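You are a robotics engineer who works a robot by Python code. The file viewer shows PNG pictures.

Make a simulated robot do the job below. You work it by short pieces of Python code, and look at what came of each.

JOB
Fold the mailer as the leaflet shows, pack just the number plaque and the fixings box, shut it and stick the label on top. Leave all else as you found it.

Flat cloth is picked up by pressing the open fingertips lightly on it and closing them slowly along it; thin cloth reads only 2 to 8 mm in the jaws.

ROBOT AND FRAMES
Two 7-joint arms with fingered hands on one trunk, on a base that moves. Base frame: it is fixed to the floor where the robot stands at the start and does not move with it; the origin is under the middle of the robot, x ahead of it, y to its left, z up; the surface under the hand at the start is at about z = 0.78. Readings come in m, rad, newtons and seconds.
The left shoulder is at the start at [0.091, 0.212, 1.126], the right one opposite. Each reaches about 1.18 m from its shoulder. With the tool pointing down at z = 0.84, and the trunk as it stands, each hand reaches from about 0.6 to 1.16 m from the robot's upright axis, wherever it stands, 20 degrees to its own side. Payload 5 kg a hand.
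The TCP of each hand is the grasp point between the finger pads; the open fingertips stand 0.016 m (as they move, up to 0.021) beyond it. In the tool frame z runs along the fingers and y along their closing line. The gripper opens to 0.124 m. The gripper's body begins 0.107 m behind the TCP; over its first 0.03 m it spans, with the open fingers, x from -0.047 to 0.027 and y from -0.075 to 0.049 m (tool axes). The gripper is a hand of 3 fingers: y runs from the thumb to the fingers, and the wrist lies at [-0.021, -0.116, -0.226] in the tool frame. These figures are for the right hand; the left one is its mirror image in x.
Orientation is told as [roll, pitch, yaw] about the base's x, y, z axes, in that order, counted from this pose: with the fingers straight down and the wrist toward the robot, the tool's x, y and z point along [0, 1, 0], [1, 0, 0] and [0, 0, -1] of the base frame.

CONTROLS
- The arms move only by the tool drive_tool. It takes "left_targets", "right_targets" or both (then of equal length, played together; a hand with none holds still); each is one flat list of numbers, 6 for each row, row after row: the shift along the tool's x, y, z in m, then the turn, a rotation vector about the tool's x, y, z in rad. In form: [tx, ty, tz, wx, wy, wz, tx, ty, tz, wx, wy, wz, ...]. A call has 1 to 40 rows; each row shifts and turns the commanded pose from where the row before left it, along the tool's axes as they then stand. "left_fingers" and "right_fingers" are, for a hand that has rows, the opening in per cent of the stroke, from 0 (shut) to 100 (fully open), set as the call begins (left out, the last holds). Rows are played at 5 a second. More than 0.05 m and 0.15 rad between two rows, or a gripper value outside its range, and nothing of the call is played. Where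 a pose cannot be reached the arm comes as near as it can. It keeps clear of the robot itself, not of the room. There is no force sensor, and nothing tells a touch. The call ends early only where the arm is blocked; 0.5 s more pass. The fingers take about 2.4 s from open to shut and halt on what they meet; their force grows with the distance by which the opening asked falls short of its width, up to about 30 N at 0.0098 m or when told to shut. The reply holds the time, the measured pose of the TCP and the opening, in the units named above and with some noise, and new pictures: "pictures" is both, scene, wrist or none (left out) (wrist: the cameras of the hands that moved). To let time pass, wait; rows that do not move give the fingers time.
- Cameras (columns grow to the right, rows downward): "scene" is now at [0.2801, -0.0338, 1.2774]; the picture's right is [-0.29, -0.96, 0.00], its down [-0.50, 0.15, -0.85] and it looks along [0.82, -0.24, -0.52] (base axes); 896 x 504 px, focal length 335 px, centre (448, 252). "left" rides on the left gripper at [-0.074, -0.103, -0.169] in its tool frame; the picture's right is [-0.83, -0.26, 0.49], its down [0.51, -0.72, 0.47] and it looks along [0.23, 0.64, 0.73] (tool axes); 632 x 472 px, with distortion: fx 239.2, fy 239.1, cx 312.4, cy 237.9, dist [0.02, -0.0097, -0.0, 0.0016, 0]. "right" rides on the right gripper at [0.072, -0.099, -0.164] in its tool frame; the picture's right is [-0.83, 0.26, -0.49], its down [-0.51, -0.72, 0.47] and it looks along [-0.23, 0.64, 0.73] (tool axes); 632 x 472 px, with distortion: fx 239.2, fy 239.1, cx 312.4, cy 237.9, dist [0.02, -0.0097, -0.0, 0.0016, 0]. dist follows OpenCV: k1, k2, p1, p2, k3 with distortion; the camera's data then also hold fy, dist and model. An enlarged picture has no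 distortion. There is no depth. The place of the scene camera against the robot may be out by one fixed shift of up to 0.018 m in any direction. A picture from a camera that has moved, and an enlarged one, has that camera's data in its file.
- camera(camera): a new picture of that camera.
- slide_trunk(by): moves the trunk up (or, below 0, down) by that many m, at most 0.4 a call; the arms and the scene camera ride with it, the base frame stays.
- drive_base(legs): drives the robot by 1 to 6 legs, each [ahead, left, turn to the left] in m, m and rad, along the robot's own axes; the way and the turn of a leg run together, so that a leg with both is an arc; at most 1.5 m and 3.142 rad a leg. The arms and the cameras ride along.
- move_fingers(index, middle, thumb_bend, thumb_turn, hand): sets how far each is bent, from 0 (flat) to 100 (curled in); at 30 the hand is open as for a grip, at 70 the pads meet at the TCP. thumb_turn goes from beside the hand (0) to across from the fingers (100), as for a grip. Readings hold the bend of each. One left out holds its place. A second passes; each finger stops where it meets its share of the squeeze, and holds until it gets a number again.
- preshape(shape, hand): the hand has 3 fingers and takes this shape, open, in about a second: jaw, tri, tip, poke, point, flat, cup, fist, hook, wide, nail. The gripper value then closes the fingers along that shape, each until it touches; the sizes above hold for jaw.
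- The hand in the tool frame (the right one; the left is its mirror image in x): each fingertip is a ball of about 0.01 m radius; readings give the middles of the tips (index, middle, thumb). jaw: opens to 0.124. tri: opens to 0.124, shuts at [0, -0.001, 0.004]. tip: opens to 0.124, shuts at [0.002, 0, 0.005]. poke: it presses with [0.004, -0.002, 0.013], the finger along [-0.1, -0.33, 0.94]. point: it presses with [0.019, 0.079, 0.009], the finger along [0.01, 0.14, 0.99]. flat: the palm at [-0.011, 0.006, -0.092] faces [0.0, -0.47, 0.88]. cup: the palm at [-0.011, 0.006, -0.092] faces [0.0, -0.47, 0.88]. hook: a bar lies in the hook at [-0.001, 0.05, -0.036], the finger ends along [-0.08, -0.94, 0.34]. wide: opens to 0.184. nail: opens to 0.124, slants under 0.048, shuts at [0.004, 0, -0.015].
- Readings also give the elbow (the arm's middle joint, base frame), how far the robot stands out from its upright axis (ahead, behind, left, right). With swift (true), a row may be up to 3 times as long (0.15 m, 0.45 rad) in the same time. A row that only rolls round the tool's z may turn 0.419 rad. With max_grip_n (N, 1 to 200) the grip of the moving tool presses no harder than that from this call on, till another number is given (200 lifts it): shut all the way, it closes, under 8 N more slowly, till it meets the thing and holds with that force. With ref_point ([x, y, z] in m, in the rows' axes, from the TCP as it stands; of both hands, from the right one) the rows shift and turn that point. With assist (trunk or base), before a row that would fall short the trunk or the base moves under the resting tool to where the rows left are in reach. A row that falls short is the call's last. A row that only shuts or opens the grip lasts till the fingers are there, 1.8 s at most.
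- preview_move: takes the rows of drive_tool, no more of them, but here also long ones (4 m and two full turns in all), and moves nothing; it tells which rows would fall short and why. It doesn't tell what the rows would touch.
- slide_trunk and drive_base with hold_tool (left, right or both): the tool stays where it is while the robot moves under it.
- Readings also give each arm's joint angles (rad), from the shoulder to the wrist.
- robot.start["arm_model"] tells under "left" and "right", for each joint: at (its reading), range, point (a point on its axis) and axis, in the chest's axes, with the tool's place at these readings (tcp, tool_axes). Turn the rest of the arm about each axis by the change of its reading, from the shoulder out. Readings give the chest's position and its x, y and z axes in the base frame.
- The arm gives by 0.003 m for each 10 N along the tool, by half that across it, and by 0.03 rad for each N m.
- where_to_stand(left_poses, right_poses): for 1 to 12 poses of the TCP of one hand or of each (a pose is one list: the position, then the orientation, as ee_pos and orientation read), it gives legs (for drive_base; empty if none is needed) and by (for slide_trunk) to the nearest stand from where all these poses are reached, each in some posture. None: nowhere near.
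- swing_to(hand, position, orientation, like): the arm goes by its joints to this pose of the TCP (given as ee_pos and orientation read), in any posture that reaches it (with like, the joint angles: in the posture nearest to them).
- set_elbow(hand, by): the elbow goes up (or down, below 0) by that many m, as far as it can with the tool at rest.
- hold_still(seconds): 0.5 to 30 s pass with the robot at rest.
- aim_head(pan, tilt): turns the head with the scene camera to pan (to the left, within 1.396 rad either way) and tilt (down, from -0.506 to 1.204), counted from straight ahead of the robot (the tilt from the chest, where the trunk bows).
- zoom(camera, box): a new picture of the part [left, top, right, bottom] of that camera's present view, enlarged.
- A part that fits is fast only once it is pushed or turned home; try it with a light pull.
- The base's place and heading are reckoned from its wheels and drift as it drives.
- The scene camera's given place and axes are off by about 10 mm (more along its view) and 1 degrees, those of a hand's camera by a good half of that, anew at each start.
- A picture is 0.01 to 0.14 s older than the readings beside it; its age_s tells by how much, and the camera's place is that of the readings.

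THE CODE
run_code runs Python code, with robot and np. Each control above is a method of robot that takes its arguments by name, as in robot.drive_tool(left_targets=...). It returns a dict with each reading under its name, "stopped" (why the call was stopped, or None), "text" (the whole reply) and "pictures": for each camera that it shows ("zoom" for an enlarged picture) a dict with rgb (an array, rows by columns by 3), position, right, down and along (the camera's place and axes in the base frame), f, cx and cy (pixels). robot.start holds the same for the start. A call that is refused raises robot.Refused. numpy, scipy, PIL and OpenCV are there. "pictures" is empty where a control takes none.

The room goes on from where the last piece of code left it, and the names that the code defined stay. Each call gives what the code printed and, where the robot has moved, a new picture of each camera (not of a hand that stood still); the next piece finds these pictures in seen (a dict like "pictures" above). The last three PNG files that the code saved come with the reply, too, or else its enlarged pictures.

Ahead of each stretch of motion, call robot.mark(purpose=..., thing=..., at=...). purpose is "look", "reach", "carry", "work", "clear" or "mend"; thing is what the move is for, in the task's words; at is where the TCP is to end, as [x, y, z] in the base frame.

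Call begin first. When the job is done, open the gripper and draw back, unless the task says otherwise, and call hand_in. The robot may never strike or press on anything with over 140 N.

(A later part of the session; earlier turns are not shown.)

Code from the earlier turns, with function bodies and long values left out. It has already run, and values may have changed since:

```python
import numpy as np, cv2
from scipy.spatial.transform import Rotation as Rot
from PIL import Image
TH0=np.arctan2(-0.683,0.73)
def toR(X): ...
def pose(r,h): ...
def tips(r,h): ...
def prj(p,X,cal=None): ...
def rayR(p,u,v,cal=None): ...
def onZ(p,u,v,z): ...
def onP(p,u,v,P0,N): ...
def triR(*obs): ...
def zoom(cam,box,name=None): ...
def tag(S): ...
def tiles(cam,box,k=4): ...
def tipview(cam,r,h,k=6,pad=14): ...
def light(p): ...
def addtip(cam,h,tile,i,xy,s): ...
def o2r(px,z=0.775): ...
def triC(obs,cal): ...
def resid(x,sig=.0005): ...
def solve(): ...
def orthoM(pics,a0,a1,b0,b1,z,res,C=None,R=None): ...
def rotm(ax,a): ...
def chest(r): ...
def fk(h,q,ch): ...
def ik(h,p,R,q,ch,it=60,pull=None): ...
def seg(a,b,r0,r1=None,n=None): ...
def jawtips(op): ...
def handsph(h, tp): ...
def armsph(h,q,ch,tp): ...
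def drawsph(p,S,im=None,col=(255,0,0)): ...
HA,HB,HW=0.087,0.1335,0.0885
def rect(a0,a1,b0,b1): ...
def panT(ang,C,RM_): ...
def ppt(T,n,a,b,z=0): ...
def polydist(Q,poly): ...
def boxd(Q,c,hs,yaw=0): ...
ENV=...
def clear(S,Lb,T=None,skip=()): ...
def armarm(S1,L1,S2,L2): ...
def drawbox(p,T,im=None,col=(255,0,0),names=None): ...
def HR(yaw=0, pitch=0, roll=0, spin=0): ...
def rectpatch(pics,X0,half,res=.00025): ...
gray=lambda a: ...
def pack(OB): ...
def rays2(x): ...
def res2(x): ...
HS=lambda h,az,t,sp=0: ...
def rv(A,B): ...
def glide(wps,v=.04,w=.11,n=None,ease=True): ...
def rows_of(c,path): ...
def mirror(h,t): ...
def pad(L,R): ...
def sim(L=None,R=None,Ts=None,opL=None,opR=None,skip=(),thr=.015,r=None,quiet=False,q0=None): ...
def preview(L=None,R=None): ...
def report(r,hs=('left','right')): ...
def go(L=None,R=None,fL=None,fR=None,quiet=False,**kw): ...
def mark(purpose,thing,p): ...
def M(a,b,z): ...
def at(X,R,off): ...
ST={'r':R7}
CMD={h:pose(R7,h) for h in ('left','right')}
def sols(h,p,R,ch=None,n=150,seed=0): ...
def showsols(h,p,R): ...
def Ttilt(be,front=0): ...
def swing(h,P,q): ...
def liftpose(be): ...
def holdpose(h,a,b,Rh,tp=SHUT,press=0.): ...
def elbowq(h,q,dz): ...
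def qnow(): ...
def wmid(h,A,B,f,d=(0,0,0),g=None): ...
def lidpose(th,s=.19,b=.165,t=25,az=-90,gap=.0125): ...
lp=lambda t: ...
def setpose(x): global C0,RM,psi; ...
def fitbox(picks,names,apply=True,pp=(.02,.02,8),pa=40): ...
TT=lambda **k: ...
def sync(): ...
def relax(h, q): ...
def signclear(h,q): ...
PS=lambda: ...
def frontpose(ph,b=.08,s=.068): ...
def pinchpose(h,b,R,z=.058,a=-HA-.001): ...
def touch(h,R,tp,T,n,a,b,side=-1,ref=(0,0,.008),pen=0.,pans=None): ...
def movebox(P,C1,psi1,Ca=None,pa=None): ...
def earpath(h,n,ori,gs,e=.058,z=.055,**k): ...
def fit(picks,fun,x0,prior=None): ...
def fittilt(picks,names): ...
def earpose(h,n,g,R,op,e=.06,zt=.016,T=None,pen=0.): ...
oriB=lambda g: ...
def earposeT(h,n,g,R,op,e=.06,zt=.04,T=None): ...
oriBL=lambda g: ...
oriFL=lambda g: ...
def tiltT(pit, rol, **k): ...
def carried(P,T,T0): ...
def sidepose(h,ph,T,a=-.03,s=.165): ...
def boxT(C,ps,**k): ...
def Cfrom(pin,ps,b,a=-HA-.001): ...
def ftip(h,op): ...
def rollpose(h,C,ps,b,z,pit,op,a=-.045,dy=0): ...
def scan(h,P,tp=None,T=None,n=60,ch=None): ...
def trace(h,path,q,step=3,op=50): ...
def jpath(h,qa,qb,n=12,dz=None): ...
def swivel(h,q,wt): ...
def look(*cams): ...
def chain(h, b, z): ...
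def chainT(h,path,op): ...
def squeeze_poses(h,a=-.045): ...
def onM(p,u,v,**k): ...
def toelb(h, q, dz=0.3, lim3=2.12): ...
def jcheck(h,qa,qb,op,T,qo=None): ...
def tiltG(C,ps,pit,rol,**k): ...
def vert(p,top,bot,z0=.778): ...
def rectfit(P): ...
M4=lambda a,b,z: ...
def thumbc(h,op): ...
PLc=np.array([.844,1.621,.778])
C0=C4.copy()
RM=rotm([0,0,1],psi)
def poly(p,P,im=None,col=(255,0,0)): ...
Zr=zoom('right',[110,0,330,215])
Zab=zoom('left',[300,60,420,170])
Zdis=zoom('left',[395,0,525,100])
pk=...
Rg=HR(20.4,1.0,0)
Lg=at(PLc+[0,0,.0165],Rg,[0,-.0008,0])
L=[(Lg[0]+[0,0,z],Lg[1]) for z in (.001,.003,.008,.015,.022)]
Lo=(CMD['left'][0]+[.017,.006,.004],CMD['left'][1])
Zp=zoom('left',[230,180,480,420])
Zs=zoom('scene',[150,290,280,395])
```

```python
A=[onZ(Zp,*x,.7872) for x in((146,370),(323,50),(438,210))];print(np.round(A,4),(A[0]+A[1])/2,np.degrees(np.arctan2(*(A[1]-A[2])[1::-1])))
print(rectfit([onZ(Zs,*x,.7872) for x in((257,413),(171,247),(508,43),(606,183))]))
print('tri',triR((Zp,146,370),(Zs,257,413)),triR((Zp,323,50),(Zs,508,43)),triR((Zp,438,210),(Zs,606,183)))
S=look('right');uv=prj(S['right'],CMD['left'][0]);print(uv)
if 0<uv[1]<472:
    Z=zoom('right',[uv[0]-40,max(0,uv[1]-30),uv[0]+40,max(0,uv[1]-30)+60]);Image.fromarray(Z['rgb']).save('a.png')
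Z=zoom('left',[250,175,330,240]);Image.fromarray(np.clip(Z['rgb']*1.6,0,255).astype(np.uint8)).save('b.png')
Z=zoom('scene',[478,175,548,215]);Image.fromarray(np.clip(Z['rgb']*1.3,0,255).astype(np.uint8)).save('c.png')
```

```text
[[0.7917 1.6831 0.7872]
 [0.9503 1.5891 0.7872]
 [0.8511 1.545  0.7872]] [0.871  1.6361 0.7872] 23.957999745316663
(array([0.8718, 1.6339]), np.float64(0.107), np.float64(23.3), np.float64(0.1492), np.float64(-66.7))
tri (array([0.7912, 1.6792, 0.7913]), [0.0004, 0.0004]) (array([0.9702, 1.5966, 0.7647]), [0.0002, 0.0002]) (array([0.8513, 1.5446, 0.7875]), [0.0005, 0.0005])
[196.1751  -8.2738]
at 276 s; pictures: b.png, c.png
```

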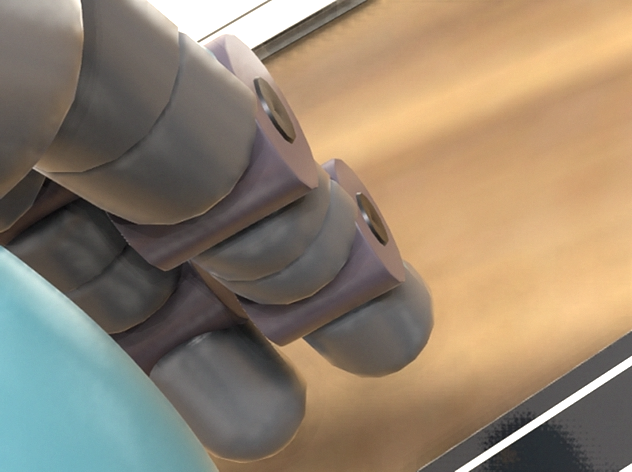

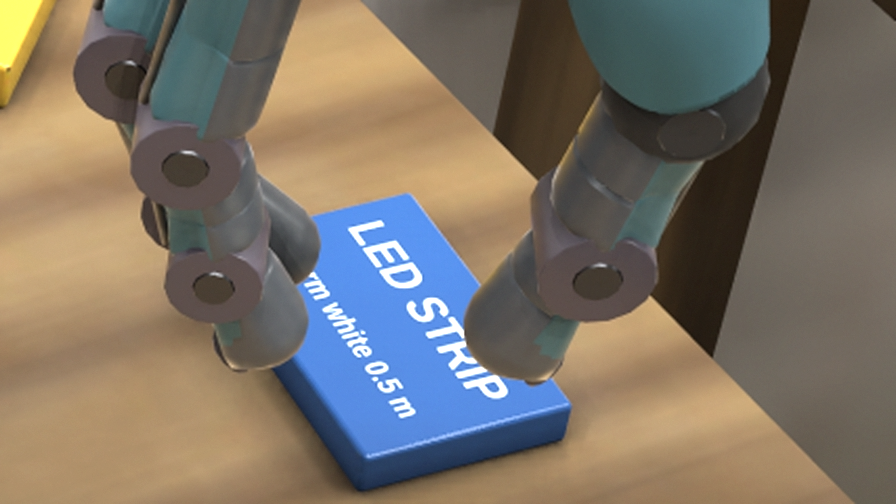

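```python
PLc=np.array([.8712,1.636,.778]);Rg=HR(23.7,0,0);Lg=at(PLc+[0,0,.0140],Rg,[0,-.0005,0])
Lg=(Lg[0]-[.001,-.0008,0],Lg[1])
L=glide([CMD['left'],(Lg[0]+[0,0,.016],Rg),Lg],n=6)
mark('mend','number plaque (grip anew)',Lg[0])
go(L,None)
go([Lg]*7,None,fL=0,max_grip_n=20)
print(np.round(tips(ST['r'],'left'),4))
Zp=zoom('left',[230,180,480,420]);Image.fromarray(Zp['rgb']).save('a.png');Z=zoom('left',[255,180,335,245]);Image.fromarray(np.clip(Z['rgb']*1.6,0,255).astype(np.uint8)).save('b.png')
```

```text
left pos [0.8705 1.6372 0.7946] err mm [-0.2  0.2  2.6] rot [-0.7 -0.1 -0. ] w 0.1152 bend [31.0, 31.0, 34.0, 98.0] elbow [0.34 1.73 0.91] q [ 0.33  0.45 -0.01  1.88  0.05 -1.39  0.7 ]
   tips tool [[-8.8, 70.8, 3.2], [14.9, 71.4, 5.1], [-0.2, -72.8, 1.9]]
right pos [0.9004 0.8788 0.9115] err mm [ 0.4 -1.2 -3.5] rot [ 0.2  0.2 -0.2] w 0.0294 bend [60.0, 60.0, 60.0, 100.0] elbow [0.47 0.73 1.35] q [ 1.95  0.83 -2.19  1.29 -0.63  0.69  1.92]
   tips tool [[9.0, 23.3, 4.7], [-16.0, 25.3, 4.9], [0.1, -26.1, 3.0]]
left pos [0.8718 1.6381 0.7946] err mm [1.1 1.1 2.6] rot [-0.6  0.1 -0.1] w 0.1061 bend [37.0, 36.0, 35.0, 98.0] elbow [0.34 1.72 0.91] q [ 0.33  0.45 -0.    1.88  0.05 -1.39  0.7 ]
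   tips tool [[-9.7, 61.4, 5.1], [14.8, 62.0, 3.8], [-0.7, -62.8, 3.9]]
right pos [0.9009 0.8789 0.9119] err mm [ 0.9 -1.1 -3.1] rot [ 0.2  0.2 -0.2] w 0.0294 bend [60.0, 60.0, 60.0, 100.0] elbow [0.46 0.73 1.35] q [ 1.95  0.83 -2.19  1.29 -0.63  0.69  1.92]
   tips tool [[9.0, 23.3, 4.7], [-16.0, 25.3, 4.9], [0.1, -26.1, 3.0]]
[[0.9319 1.6541 0.7902]
 [0.9226 1.6767 0.7915]
 [0.8146 1.6122 0.79  ]]
at 279 s; pictures: scene, left, a.png, b.png
```

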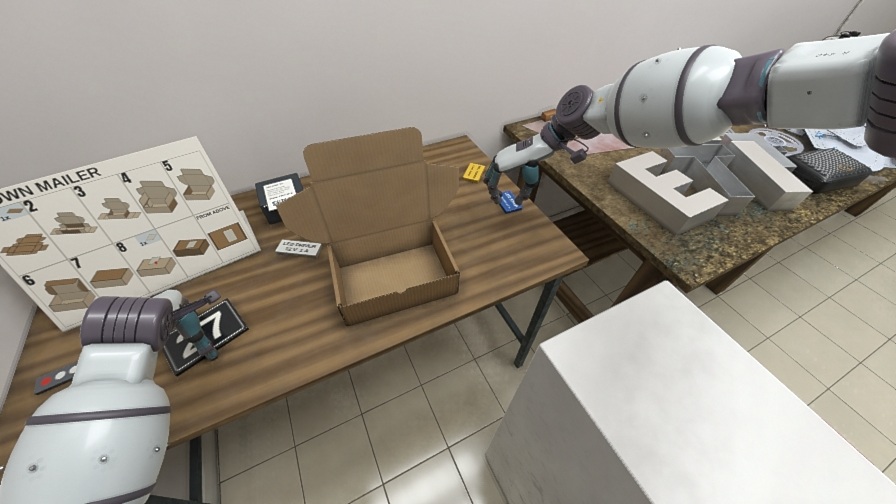

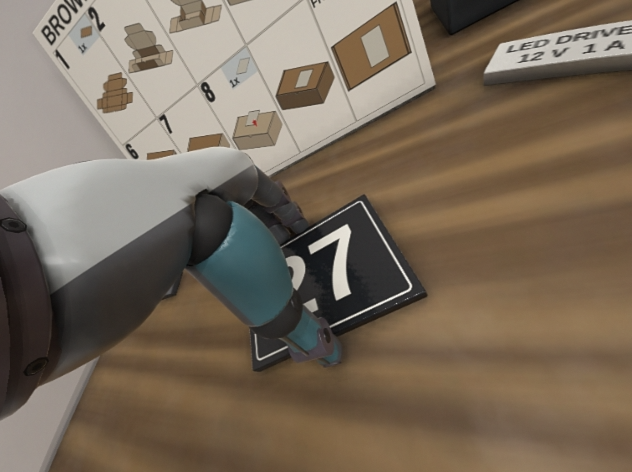

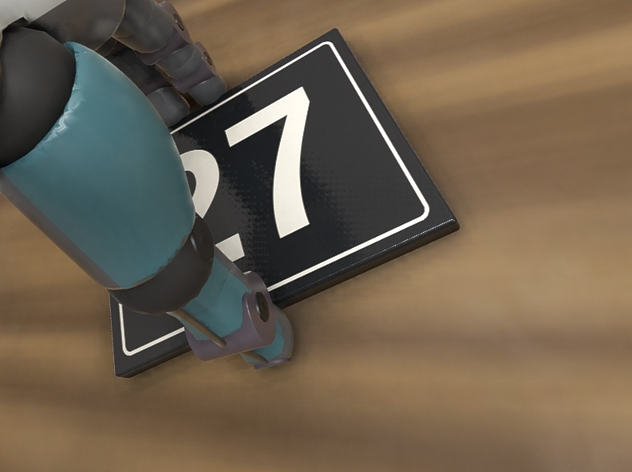

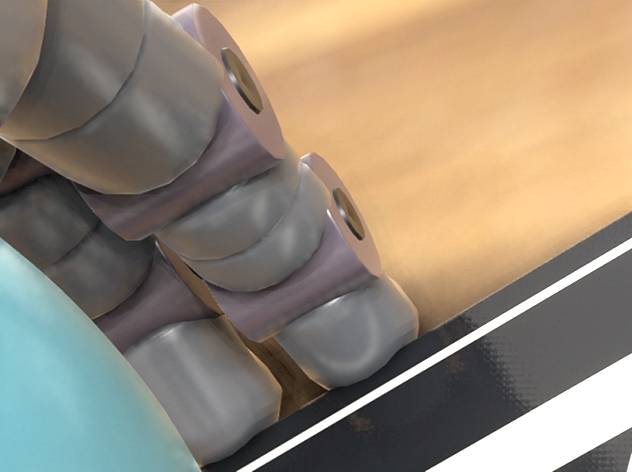

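```python
Zp0=Zp
L=[(Lg[0]+[0,0,z],Lg[1]) for z in (.0015,.003,.0045,.006,.008,.010,.010,.010)]
mark('carry','number plaque',L[-1][0])
go(L,None)
Zp=zoom('left',[230,180,480,420]);Image.fromarray(Zp['rgb']).save('a.png');Z=zoom('left',[255,180,335,245]);Image.fromarray(np.clip(Z['rgb']*1.6,0,255).astype(np.uint8)).save('b.png')
```

```text
left pos [0.8696 1.6374 0.8   ] err mm [-1.   0.4 -2. ] rot [-0.1  0.1 -0.1] w 0.1056 bend [37.0, 37.0, 35.0, 98.0] elbow [0.35 1.73 0.91] q [ 0.34  0.45 -0.    1.89  0.06 -1.41  0.69]
   tips tool [[-9.7, 61.4, 5.1], [14.4, 61.1, 4.3], [0.1, -64.8, 4.4]]
right pos [0.9005 0.8788 0.9132] err mm [ 0.5 -1.2 -1.8] rot [ 0.2  0.2 -0.2] w 0.0294 bend [60.0, 60.0, 60.0, 100.0] elbow [0.46 0.73 1.35] q [ 1.95  0.83 -2.19  1.29 -0.63  0.69  1.92]
   tips tool [[9.0, 23.3, 4.7], [-16.0, 25.3, 4.9], [0.1, -26.1, 3.0]]
at 281 s; pictures: scene, left, a.png, b.png
```

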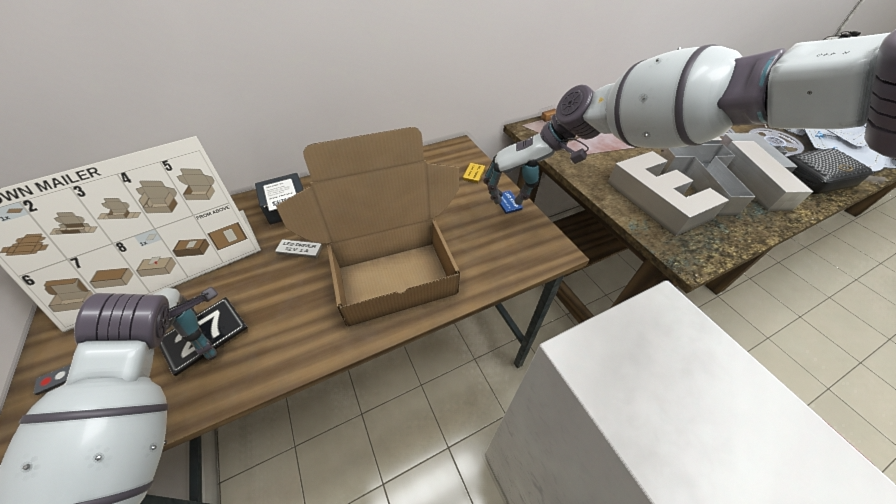

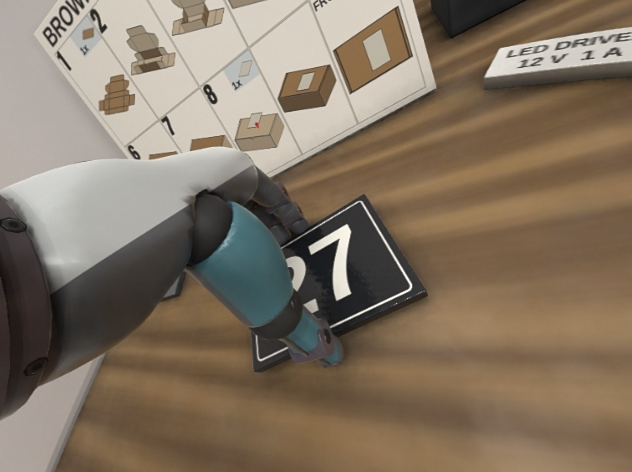

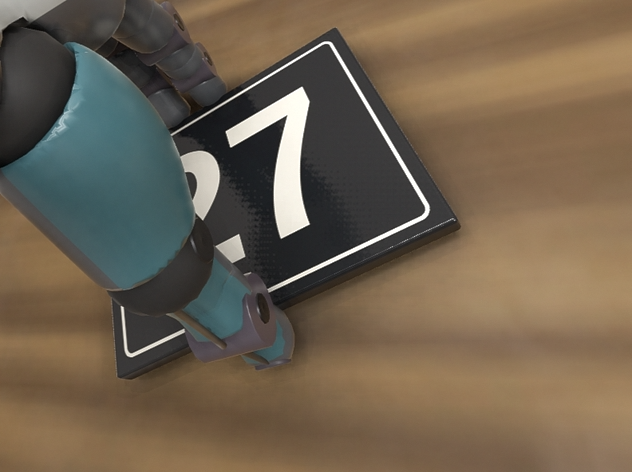

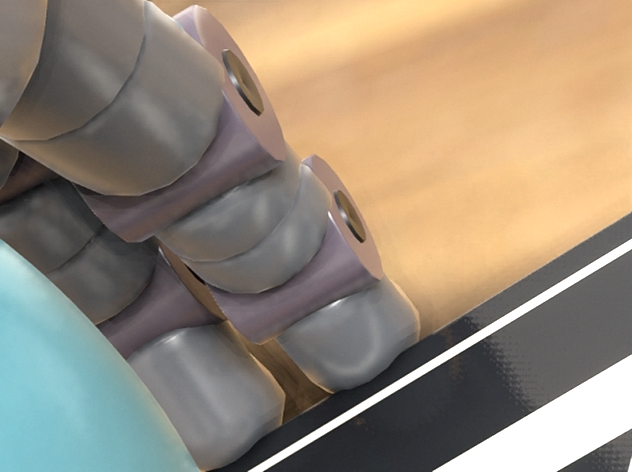

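```python
p,Rm_=pose(ST['r'],'left')
pc=[onP(Zp,*x,p+Rm_@[0,0,.0074],Rm_[:,2]) for x in((118,379),(334,28),(458,217))]
pt=[(x-p)@Rm_ for x in pc];print(np.round(pt,4));PCt=(pt[0]+pt[1])/2;e=pt[1]-pt[2];PYaw=np.degrees(np.arctan2(e[0],e[1]));print('plaque top centre in tool',PCt,'skew',PYaw)
def plq(P):
    g=np.array([[x,y,.0092] for x in np.linspace(-.0745,.0745,7) for y in np.linspace(-.0543,.0543,5)]);return P[0]+(g+PCt)@P[1].T
def objclear(path,fn,T):
    w={}
    for i,P in enumerate(path):
        Q=fn(P);S_=np.c_[Q,np.zeros(len(Q))]
        for k,d in clear(S_,['o']*len(Q),T,skip=('plaque','fix')).items():
            if k not in w or d<w[k][0]: w[k]=(d,i)
    print('; '.join('%s %.0f@%d'%(k[1],d*1000,i) for k,(d,i) in sorted(w.items(),key=lambda x:x[1][0]) if d<.03))
Rp=HR(PS()-90,0,0);Lab=at(M(.003,.038,.118),Rp,PCt*[1,1,0])
L=glide([CMD['left'],(np.array([.86,1.61,.822]),HR(12,0,0)),(np.array([.835,1.52,.862]),HR(-30,0,0)),(np.array([.828,1.43,.902]),HR(-65,0,0)),Lab],v=.028,w=.09)
q=sim(L,None,TT(),87,24,thr=.035,skip=('plaque',));objclear(L,plq,TT());trace('left',L,qnow()['left'],5)
```

```text
[[ 0.0738 -0.0515  0.0074]
 [-0.077   0.0576  0.0074]
 [-0.0776 -0.0511  0.0074]]
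plaque top centre in tool [-0.0016  0.003   0.0074] skew 0.3197341158090554
left rows 26 ik err 0.0001 limit margin 0.50 max step 0.07 q [ 0.94  0.39 -0.61  1.59  1.16 -1.47 -0.78] elbow [0.57 1.64 1.  ]
L/tip/table 8@0; L/tip/strL 13@23; L/tip/outL 14@23; L/tip/innL 15@19; L/fing/table 19@0; L/tip/efL 21@19; L/thumb/table 22@0; L/fing/strL 25@19; L/thumb/strL 25@23; L/fing/outL 26@19; L/thumb/outL 26@23; L/fing/innL 26@19; L/thumb/innL 27@23; L/tip/ebL 28@19; L/fing/efL 31@19
table 10@0; strL 12@23; innL 13@23; outL 14@22; front 15@22; lid 15@25; ebL 17@23; back 18@25; efL 18@22; flL 28@23
0 [ 0.34  0.46 -0.01  1.9   0.08 -1.42  0.68] elb [0.35 1.73 0.91] e 0.000 clr 0.142 elbow wallL
5 [ 0.33  0.57 -0.06  1.99  0.36 -1.34  0.4 ] elb [0.35 1.77 0.93] e 0.000 clr 0.099 elbow wallL
10 [ 0.38  0.66 -0.15  2.01  0.67 -1.27  0.08] elb [0.37 1.8  0.96] e 0.000 clr 0.067 elbow wallL
15 [ 0.54  0.7  -0.27  1.97  0.97 -1.31 -0.27] elb [0.43 1.81 0.99] e 0.000 clr 0.069 elbow wallL
20 [ 0.75  0.59 -0.45  1.84  1.12 -1.41 -0.57] elb [0.5  1.75 0.99] e 0.000 clr 0.134 elbow wallL
25 [ 0.94  0.39 -0.61  1.59  1.16 -1.47 -0.78] elb [0.57 1.64 1.  ] e 0.000 clr 0.240 wrist leaflet
at 281 s; pictures: none, as the robot has not moved
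```

```python
Lab=at(M(.001,.038,.115),Rp,PCt*[1,1,0])
L=glide([CMD['left'],(np.array([.857,1.60,.825]),HR(16,0,0)),(np.array([.835,1.515,.868]),HR(-8,0,0)),(np.array([.826,1.41,.908]),HR(-42,0,0)),(np.array([.835,1.31,.908]),HR(-76,0,0)),Lab],v=.028,w=.09)
q=sim(L,None,TT(),87,24,thr=.07,skip=('plaque','innL','efL','ebL','outL'));objclear(L,plq,TT());safe()
mark('carry','number plaque',M(.003,.038,.0165))
go(L,None)
S=look('scene','left','right')
Zp=zoom('left',[200,130,520,400]);im=drawbox(Zp,TT(),names=['base','front','back','strL','strR']);im.save('a.png')
Zr=zoom('right',[110,0,330,215]);drawbox(Zr,TT(),names=['base','front','back','strL','strR']).save('c.png')
```

```text
left rows 25 ik err 0.0001 limit margin 0.43 max step 0.09 q [ 0.93  0.38 -0.6   1.6   1.14 -1.48 -0.79] elbow [0.57 1.64 0.99]
L/tip/table 9@0; L/tip/strL 14@22; L/fing/table 21@0; L/thumb/table 24@0; L/thumb/strL 26@22; L/fing/strL 31@15; L/wrist/tuck 55@24; L/tip/front 57@20; L/palm/tuck 60@24; L/palm/lid 61@24; L/palm/flL 63@24; L/thumb/front 63@20; L/tip/lid 64@24; L/tip/back 64@24; L/fing/lid 65@24; L/fing/flL 66@12; L/fing/back 67@24; L/tip/flL 67@13
table 11@0; front 15@22; strL 16@22; innL 16@22; lid 16@24; outL 18@11; back 18@24; ebL 22@22; efL 22@21
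left pos [0.8626 1.2436 0.8955] err mm [ 0.4 -0.8  0.7] rot [-0.1  0.3 -0.2] w 0.1056 bend [37.0, 37.0, 35.0, 98.0] elbow [0.57 1.64 0.99] q [ 0.93  0.38 -0.6   1.6   1.14 -1.48 -0.78]
   tips tool [[-9.7, 61.4, 5.1], [14.4, 61.1, 4.3], [0.1, -64.8, 4.4]]
right pos [0.9003 0.879  0.9131] err mm [ 0.3 -1.  -1.9] rot [ 0.2  0.2 -0.2] w 0.0294 bend [60.0, 60.0, 60.0, 100.0] elbow [0.47 0.73 1.35] q [ 1.95  0.83 -2.2   1.29 -0.63  0.69  1.92]
   tips tool [[9.0, 23.3, 4.7], [-16.0, 25.3, 4.9], [0.1, -26.1, 3.0]]
at 287 s; pictures: scene, left, a.png, c.png
```

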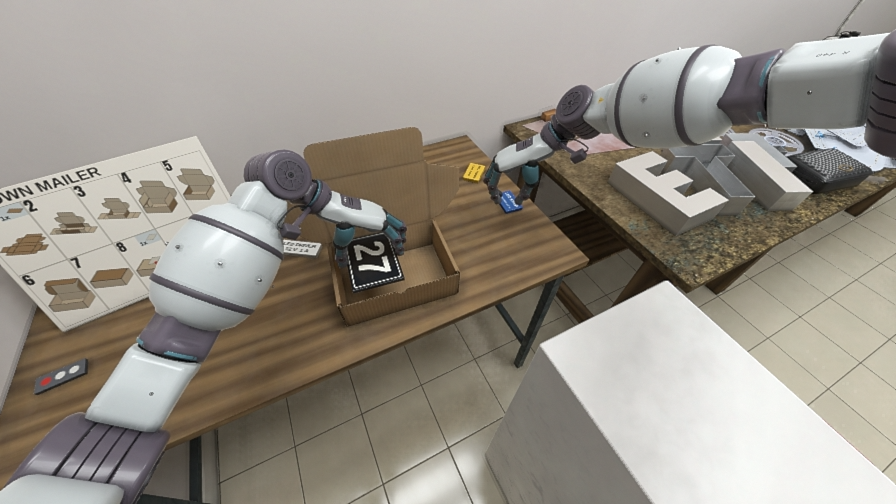

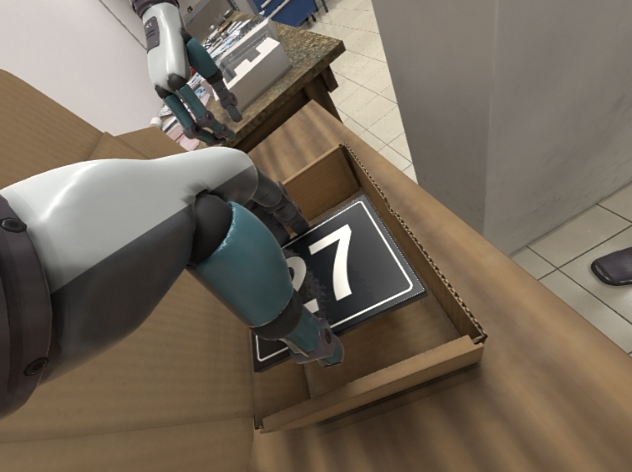

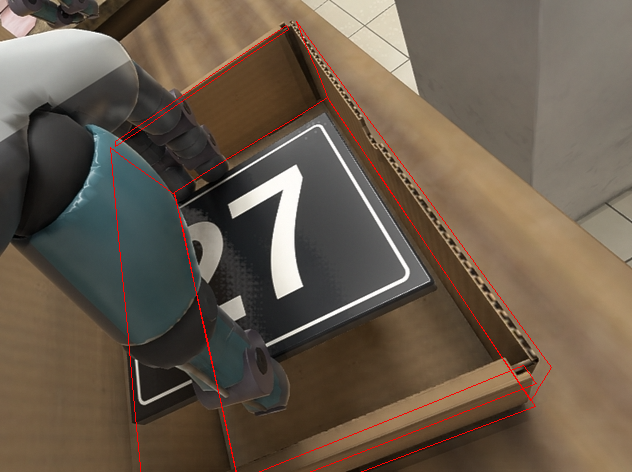

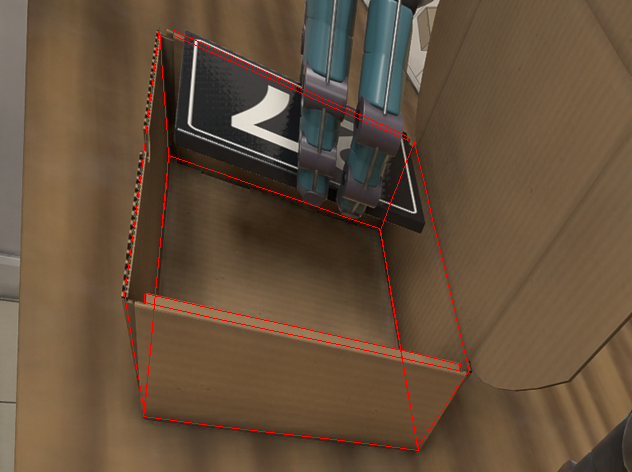

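```python
zt=.888-C0[2]
print('R cam plaque',[onM(Zr,*x,z=zt) for x in((176,128),(425,218),(188,36))])
print('L cam plaque',[onM(Zp,*x,z=zt) for x in((434,279),(323,111),(136,422))])
print('L cam front wall top',[onM(Zp,*x,z=.0885) for x in((291,24),(420,200),(536,361))],'inner left top',[onM(Zp,*x,z=.09) for x in((504,359),(270,462))])
Lf=S['left'];print('L cam back-left corner',onM(Lf,255,430,z=.0885),'floor corner',onM(Lf,311,395,z=0))
Zs=zoom('scene',[315,215,485,345]);drawbox(Zs,TT(),names=['base','front','back','strL','strR']).save('b.png')
```

```text
R cam plaque [array([-0.0769, -0.0143,  0.1082]), array([ 0.0707, -0.0113,  0.1082]), array([-0.075 ,  0.0914,  0.1082])]
L cam plaque [array([-0.0735,  0.092 ,  0.1082]), array([-0.0724, -0.017 ,  0.1082]), array([0.0751, 0.0928, 0.1082])]
L cam front wall top [array([-0.0879, -0.1318,  0.0885]), array([-0.089 ,  0.0486,  0.0885]), array([-0.0889,  0.127 ,  0.0885])] inner left top [array([-0.08  ,  0.1229,  0.09  ]), array([0.0221, 0.1253, 0.09  ])]
L cam back-left corner [0.0976 0.1277 0.0885] floor corner [0.0889 0.1057 0.    ]
at 287 s; pictures: b.png
```

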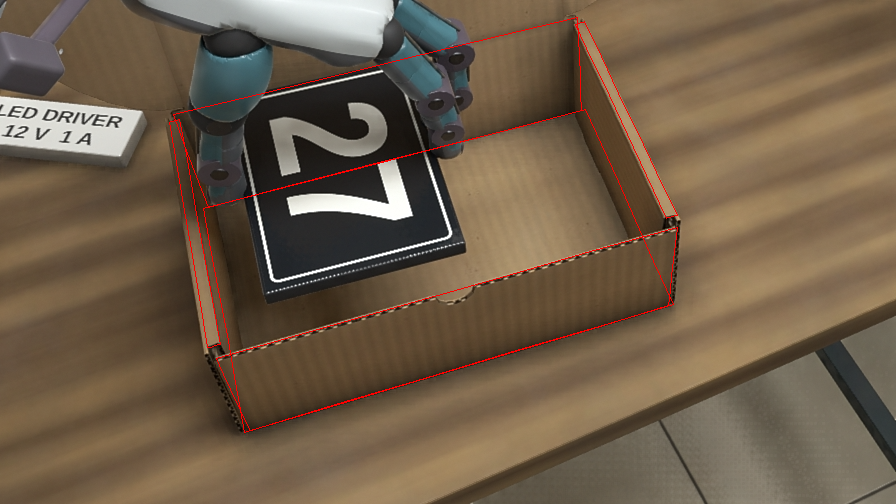

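```python
Ldn=at(M(.005,.033,.0158),Rp,PCt*[1,1,0])
L=glide([CMD['left'],(Ldn[0]+[0,0,.08],Rp),(Ldn[0]+[0,0,.008],Rp)],v=.018)+[(Ldn[0]+[0,0,z],Rp) for z in(.004,.002,0,0)]
q=sim(L,None,TT(),87,24,thr=.012,skip=('plaque','efL','ebL','outL'));objclear(L,plq,TT());safe()
mark('carry','number plaque',Ldn[0])
go(L,None)
mark('clear','number plaque',Ldn[0]+[0,0,.12])
go([Ldn]*3,None,fL=95)
Zs=zoom('scene',[315,215,485,345]);Image.fromarray(Zs['rgb']).save('b.png')
```

```text
left rows 12 ik err 0.0001 limit margin 0.53 max step 0.02 q [ 0.87  0.35 -0.63  1.45  1.1  -1.35 -0.92] elbow [0.55 1.63 0.97]
L/tip/base -2@10; L/tip/table -0@10; L/fing/base 9@10; L/fing/table 11@10; L/thumb/innL 11@6; L/thumb/strL 12@6
base -1@10; table 1@10; back 8@10; lid 12@1; front 18@10
left pos [0.8672 1.2393 0.7974] err mm [1.3 0.1 1.8] rot [-0.5  0.5 -0.3] w 0.1045 bend [37.0, 37.0, 35.0, 98.0] elbow [0.55 1.63 0.97] q [ 0.86  0.35 -0.62  1.46  1.11 -1.34 -0.92]
   tips tool [[-8.5, 59.9, 4.7], [15.9, 60.4, 5.0], [0.1, -64.8, 4.4]]
right pos [0.9002 0.8791 0.9129] err mm [ 0.2 -0.9 -2.1] rot [ 0.2  0.2 -0.2] w 0.0294 bend [60.0, 60.0, 60.0, 100.0] elbow [0.47 0.73 1.35] q [ 1.95  0.83 -2.19  1.29 -0.63  0.69  1.92]
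   tips tool [[9.0, 23.3, 4.7], [-16.0, 25.3, 4.9], [0.1, -26.1, 3.0]]
left pos [0.8667 1.2383 0.7997] err mm [ 0.8 -0.9  4.1] rot [-0.6  0.3 -0.3] w 0.1157 bend [32.0, 30.0, 34.0, 97.0] elbow [0.55 1.63 0.97] q [ 0.86  0.35 -0.62  1.46  1.11 -1.34 -0.92]
   tips tool [[-9.4, 67.5, 5.3], [14.6, 70.9, 4.1], [0.5, -69.5, 2.4]]
right pos [0.9001 0.8787 0.913 ] err mm [ 0.1 -1.3 -2. ] rot [ 0.2  0.2 -0.2] w 0.0294 bend [60.0, 60.0, 60.0, 100.0] elbow [0.46 0.72 1.34] q [ 1.95  0.83 -2.19  1.29 -0.63  0.69  1.92]
   tips tool [[9.0, 23.3, 4.7], [-16.0, 25.3, 4.9], [0.1, -26.1, 3.0]]
at 291 s; pictures: scene, left, b.png
```

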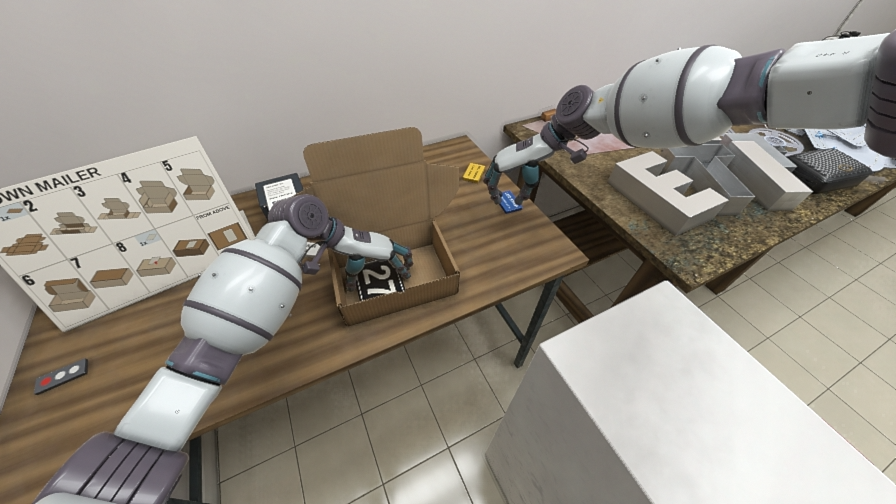

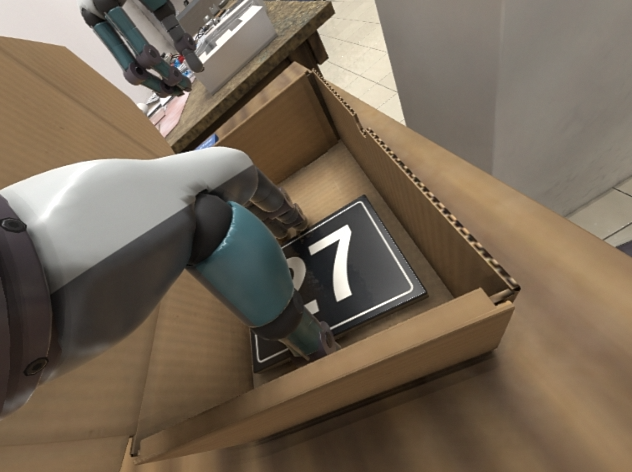

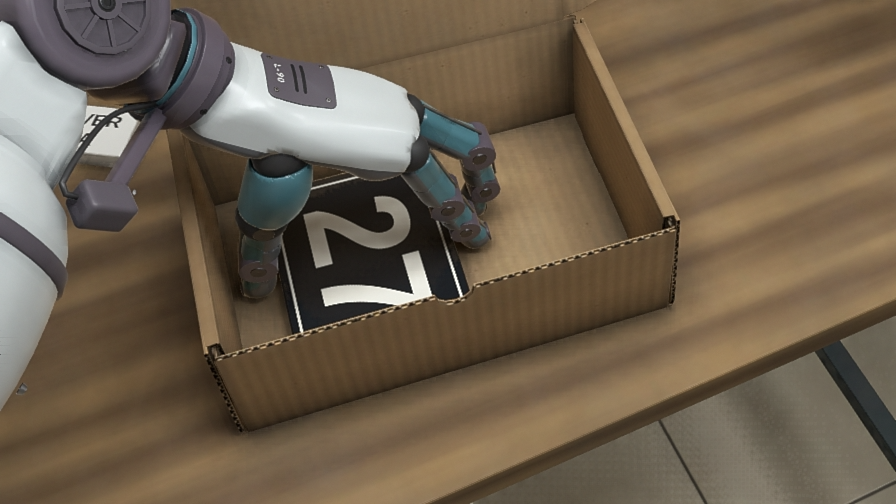

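```python
ENV['plaque']=(list(M(.005,.033,.0046)),[.0745,.0543,.0046],PS())
Lpk=(np.array([.785,1.50,.965]),HR(-60,0,-12))
L=glide([CMD['left'],(Ldn[0]+RM@[0,-.002,.03],Rp),(Ldn[0]+RM@[-.012,0,.125],Rp),(np.array([.81,1.37,.955]),HR(-78,0,-6)),Lpk])
q=sim(L,[CMD['right']],TT(),[95]*8+[85,78,70,63,56,50],65,thr=.03,skip=('plaque','efL','ebL','outL'));safe()
def drivecheck(q,d,ops):
    ch=chest(ST['r']);w={}
    for t in np.linspace(0,1,8):
        for h in q:
            S_,Lb=armsph(h,q[h],(ch[0]+np.array(d)*t,ch[1]),jawtips(ops[h]))
            for k,v in clear(S_,Lb,TT()).items():
                k=(h[0],)+k
                if k not in w or v<w[k][0]: w[k]=(v,t)
    print('; '.join('%s %.0f@%.1f'%('/'.join(map(str,k)),v*1000,t) for k,(v,t) in sorted(w.items(),key=lambda x:x[1][0]) if v<.08))
drivecheck(q,[.22,0,0],dict(left=50,right=65))
mark('clear','number plaque',Lpk[0])
go(L[:7],[CMD['right']],fR=65,quiet=True) if False else None
```

```text
left rows 13 ik err 0.0001 limit margin 0.46 max step 0.08 q [ 0.55  0.77 -0.13  1.98  1.33 -1.49 -0.31] elbow [0.43 1.84 1.01]
right rows 13 ik err 0.0001 limit margin 0.39 max step 0.02 q [ 1.94  0.84 -2.18  1.3  -0.65  0.69  1.93] elbow [0.46 0.72 1.35]
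L/tip/base 6@0; L/tip/table 8@0; L/thumb/innL 9@0; L/tip/innL 11@0; L/thumb/strL 11@0; L/tip/strL 13@2; L/fing/base 18@0; L/fing/table 19@0; L/thumb/base 20@0; L/thumb/table 22@0; L/wrist/flL 26@0
l/elbow/wallL 40@0.0; l/fing/flL 42@0.7; r/fing/flR 49@0.1; l/tip/flL 49@0.9; l/upper/wallL 55@0.0; l/fore/wallL 60@0.0; r/tip/flR 66@0.1; r/palm/flR 75@0.1
at 291 s; pictures: none, as the robot has not moved
```

```python
for P in ((np.array([.79,1.49,.925]),HR(-75,0,5)),(np.array([.79,1.49,.925]),HR(-45,0,5)),(np.array([.80,1.48,.92]),HR(-40,0,-10)),(np.array([.80,1.49,.92]),HR(-90,-10,0))):
    L=glide([CMD['left'],(Ldn[0]+RM@[0,-.002,.03],Rp),(Ldn[0]+RM@[-.012,0,.125],Rp),((P[0]+Ldn[0])/2*[1,1,0]+[-.01,0,.935],Rp@Rot.from_rotvec(rv(Rp,P[1])*.5).as_matrix()),P])
    q=sim(L,None,TT(),[95]*8+[85,78,70,63,56,50],65,thr=.02,skip=('plaque','efL','ebL','outL','base','table'));drivecheck(q,[.22,0,0],dict(left=50,right=65))
```

```text
left rows 13 ik err 0.0001 limit margin 0.48 max step 0.08 q [ 0.52  0.8  -0.23  2.03  1.21 -1.36 -0.63] elbow [0.42 1.85 1.01]
L/thumb/innL 9@0; L/tip/innL 11@0; L/thumb/strL 11@0; L/tip/strL 13@2
l/fing/flL 22@0.9; l/elbow/wallL 29@0.0; l/tip/flL 43@0.9; l/upper/wallL 44@0.0; l/palm/flL 45@0.9; l/fore/wallL 49@0.0; r/fing/flR 49@0.1; r/tip/flR 68@0.1; r/palm/flR 75@0.1
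left rows 13 ik err 0.0001 limit margin 0.35 max step 0.10 q [ 0.43  0.75 -0.2   2.17  0.81 -1.35 -0.07] elbow [0.39 1.83 0.99]
L/thumb/innL 9@0; L/tip/innL 11@0; L/thumb/strL 11@0; L/tip/strL 13@2
l/fing/flL 29@0.7; l/elbow/wallL 40@0.0; l/tip/flL 48@0.7; r/fing/flR 49@0.1; l/palm/flL 51@0.9; l/upper/wallL 55@0.0; l/fore/wallL 60@0.0; r/tip/flR 68@0.1; r/palm/flR 75@0.1
left rows 14 ik err 0.0001 limit margin 0.47 max step 0.10 q [ 0.45  0.7  -0.14  2.05  1.   -1.36 -0.01] elbow [0.4  1.81 0.98]
L/thumb/innL 9@0; L/tip/innL 11@0; L/thumb/strL 11@0; L/tip/strL 13@2
l/fing/flL 31@0.6; l/tip/flL 43@0.7; r/fing/flR 49@0.1; l/elbow/wallL 60@0.0; l/palm/flL 60@0.7; r/tip/flR 68@0.1; l/upper/wallL 75@0.0; r/palm/flR 75@0.1; l/fing/leaflet 76@1.0; l/fore/wallL 80@0.0
left rows 13 ik err 0.0001 limit margin 0.41 max step 0.07 q [ 0.73  0.78 -0.41  1.89  1.28 -1.59 -0.79] elbow [0.48 1.82 1.03]
L/thumb/innL 9@0; L/tip/innL 11@0; L/thumb/strL 11@0; L/tip/strL 14@2
l/fing/flL 14@0.9; l/palm/flL 25@0.9; r/fing/flR 49@0.1; l/tip/flL 50@0.7; l/elbow/wallL 58@0.0; l/wrist/leaflet 59@1.0; r/tip/flR 68@0.1; l/palm/leaflet 72@1.0; l/upper/wallL 73@0.0; r/palm/flR 75@0.1; l/fore/wallL 78@0.0
at 291 s; pictures: none, as the robot has not moved
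```

```python
P=(np.array([.795,1.486,.915]),HR(-40,0,-12))
L=glide([CMD['left'],(Ldn[0]+RM@[0,-.002,.03],Rp),(Ldn[0]+RM@[-.012,0,.125],Rp),((P[0]+Ldn[0])/2*[1,1,0]+[-.01,0,.935],Rp@Rot.from_rotvec(rv(Rp,P[1])*.5).as_matrix()),P])
q=sim(L,None,TT(),95,65,thr=.02,skip=('plaque','efL','ebL','base','table'));safe()
mark('clear','number plaque',P[0])
go(L[:6],[CMD['right']],fR=65,quiet=True) if False else None
go(L,[CMD['right']],fR=65)
drivecheck(qnow(),[.22,0,0],dict(left=95,right=65))
```

```text
left rows 14 ik err 0.0001 limit margin 0.48 max step 0.10 q [ 0.43  0.7  -0.11  2.03  1.04 -1.35 -0.02] elbow [0.39 1.82 0.98]
L/thumb/innL 9@0; L/tip/innL 11@0; L/thumb/strL 11@0; L/tip/strL 13@2; L/thumb/outL 17@0; L/tip/outL 19@0
left pos [0.7926 1.4864 0.9161] err mm [-2.4  0.4  1.1] rot [-0.2 -0.  -0. ] w 0.1152 bend [32.0, 32.0, 34.0, 98.0] elbow [0.39 1.81 0.97] q [ 0.42  0.68 -0.09  2.04  1.03 -1.37 -0.03]
   tips tool [[-9.4, 67.5, 5.3], [16.4, 69.3, 5.7], [0.5, -69.5, 2.4]]
right pos [0.9003 0.8788 0.913 ] err mm [ 0.3 -1.2 -2. ] rot [ 0.2  0.2 -0.2] w 0.0787 bend [44.0, 44.0, 46.0, 99.0] elbow [0.46 0.72 1.35] q [ 1.95  0.83 -2.19  1.29 -0.63  0.69  1.92]
   tips tool [[9.6, 49.2, 4.5], [-15.8, 49.6, 4.5], [-0.3, -51.4, 3.9]]
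l/fing/flL 25@0.6; l/tip/flL 34@0.6; r/fing/flR 50@0.1; l/elbow/wallL 62@0.0; l/palm/flL 67@0.7; r/tip/flR 68@0.1; l/fing/leaflet 75@1.0; r/palm/flR 75@0.1; l/upper/wallL 77@0.0
at 294 s; pictures: scene, right, left
```

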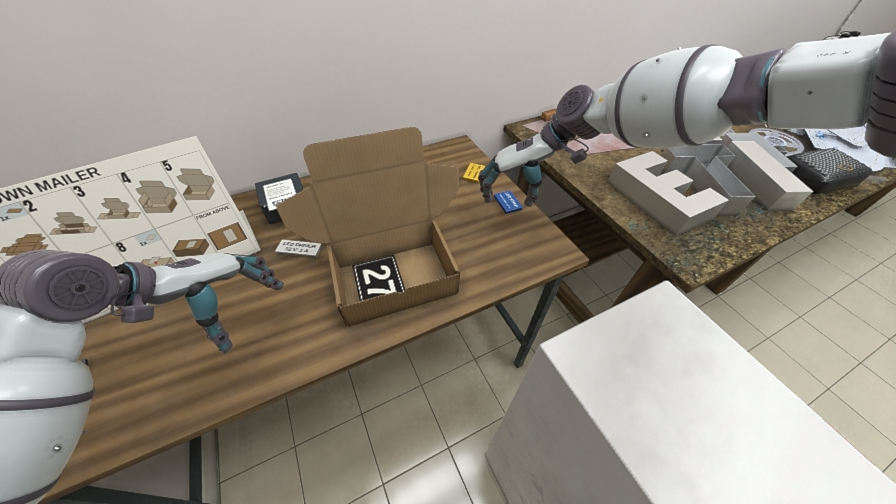

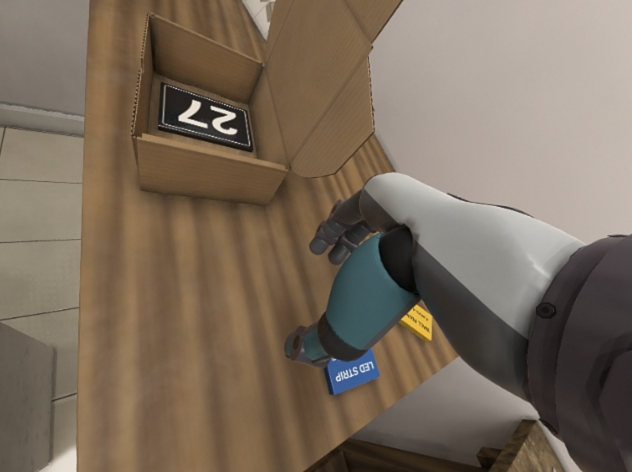

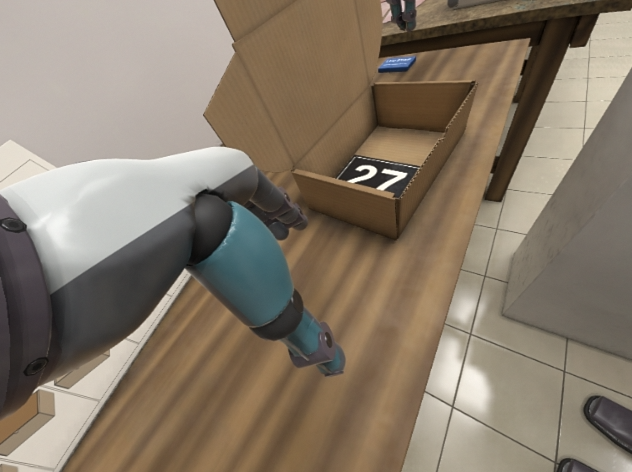

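```python
def leg(du,dw):
    hd=ST['r']['robot x, y, heading'][2]-TH0
    return [float(du*np.cos(hd)+dw*np.sin(hd)),float(-du*np.sin(hd)+dw*np.cos(hd)),0.]
def drive(du,dw):
    r=robot.drive_base(legs=[leg(du,dw)]);ST['r']=r;sync();b=r['robot x, y, heading'];print(r['stopped'],r['text'].split('head pan')[1],np.round(toR([b[0],b[1],0]),3),np.degrees(b[2]-TH0));report(r);return r
Sref=look('scene');print(leg(.22,.01))
mark('reach','fixings box',[1.18,.834,.795])
drive(.22,.01)
S=look('scene','right','left')
FX=np.array([[1.1651,.8822],[1.2289,.8251],[1.1977,.7855],[1.1315,.8440]])
uv=prj(S['right'],np.c_[FX,[.7905]*4]);print(uv)
Zp=zoom('right',[uv[:,0].min()-30,uv[:,1].min()-30,uv[:,0].max()+30,uv[:,1].max()+30]);poly(Zp,np.c_[FX,[.7905]*4]).save('a.png')
uv=prj(S['scene'],np.c_[FX,[.7905]*4]);Zs=zoom('scene',[uv[:,0].min()-40,uv[:,1].min()-30,uv[:,0].max()+40,uv[:,1].max()+30]);poly(Zs,np.c_[FX,[.7905]*4]).save('b.png')
drawbox(S['scene'],TT()).save('c.png')
```

```text
[0.21519072012947266, 0.046828986431044745, 0.0]
None , tilt: [-0.251, 0.848] [0.4   1.336 0.   ] -9.216148716341353
left pos [1.0142 1.4998 0.916 ] err mm [0. 0. 0.] rot [0. 0. 0.] w 0.1152 bend [32.0, 32.0, 34.0, 98.0] elbow [0.61 1.82 0.97] q [ 0.42  0.69 -0.09  2.04  1.03 -1.37 -0.03]
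   tips tool [[-9.4, 67.5, 5.3], [16.4, 69.3, 5.7], [0.5, -69.5, 2.4]]
right pos [1.1258 0.891  0.9133] err mm [0. 0. 0.] rot [0. 0. 0.] w 0.0787 bend [44.0, 44.0, 46.0, 99.0] elbow [0.69 0.73 1.35] q [ 1.95  0.84 -2.19  1.29 -0.63  0.69  1.92]
   tips tool [[9.6, 49.2, 4.5], [-15.8, 49.6, 4.5], [-0.3, -51.4, 3.9]]
[[297.112  320.8247]
 [345.6229 353.6594]
 [337.0928 393.6505]
 [280.6476 358.0092]]
at 297 s; pictures: scene, right, left, a.png, b.png, c.png
```

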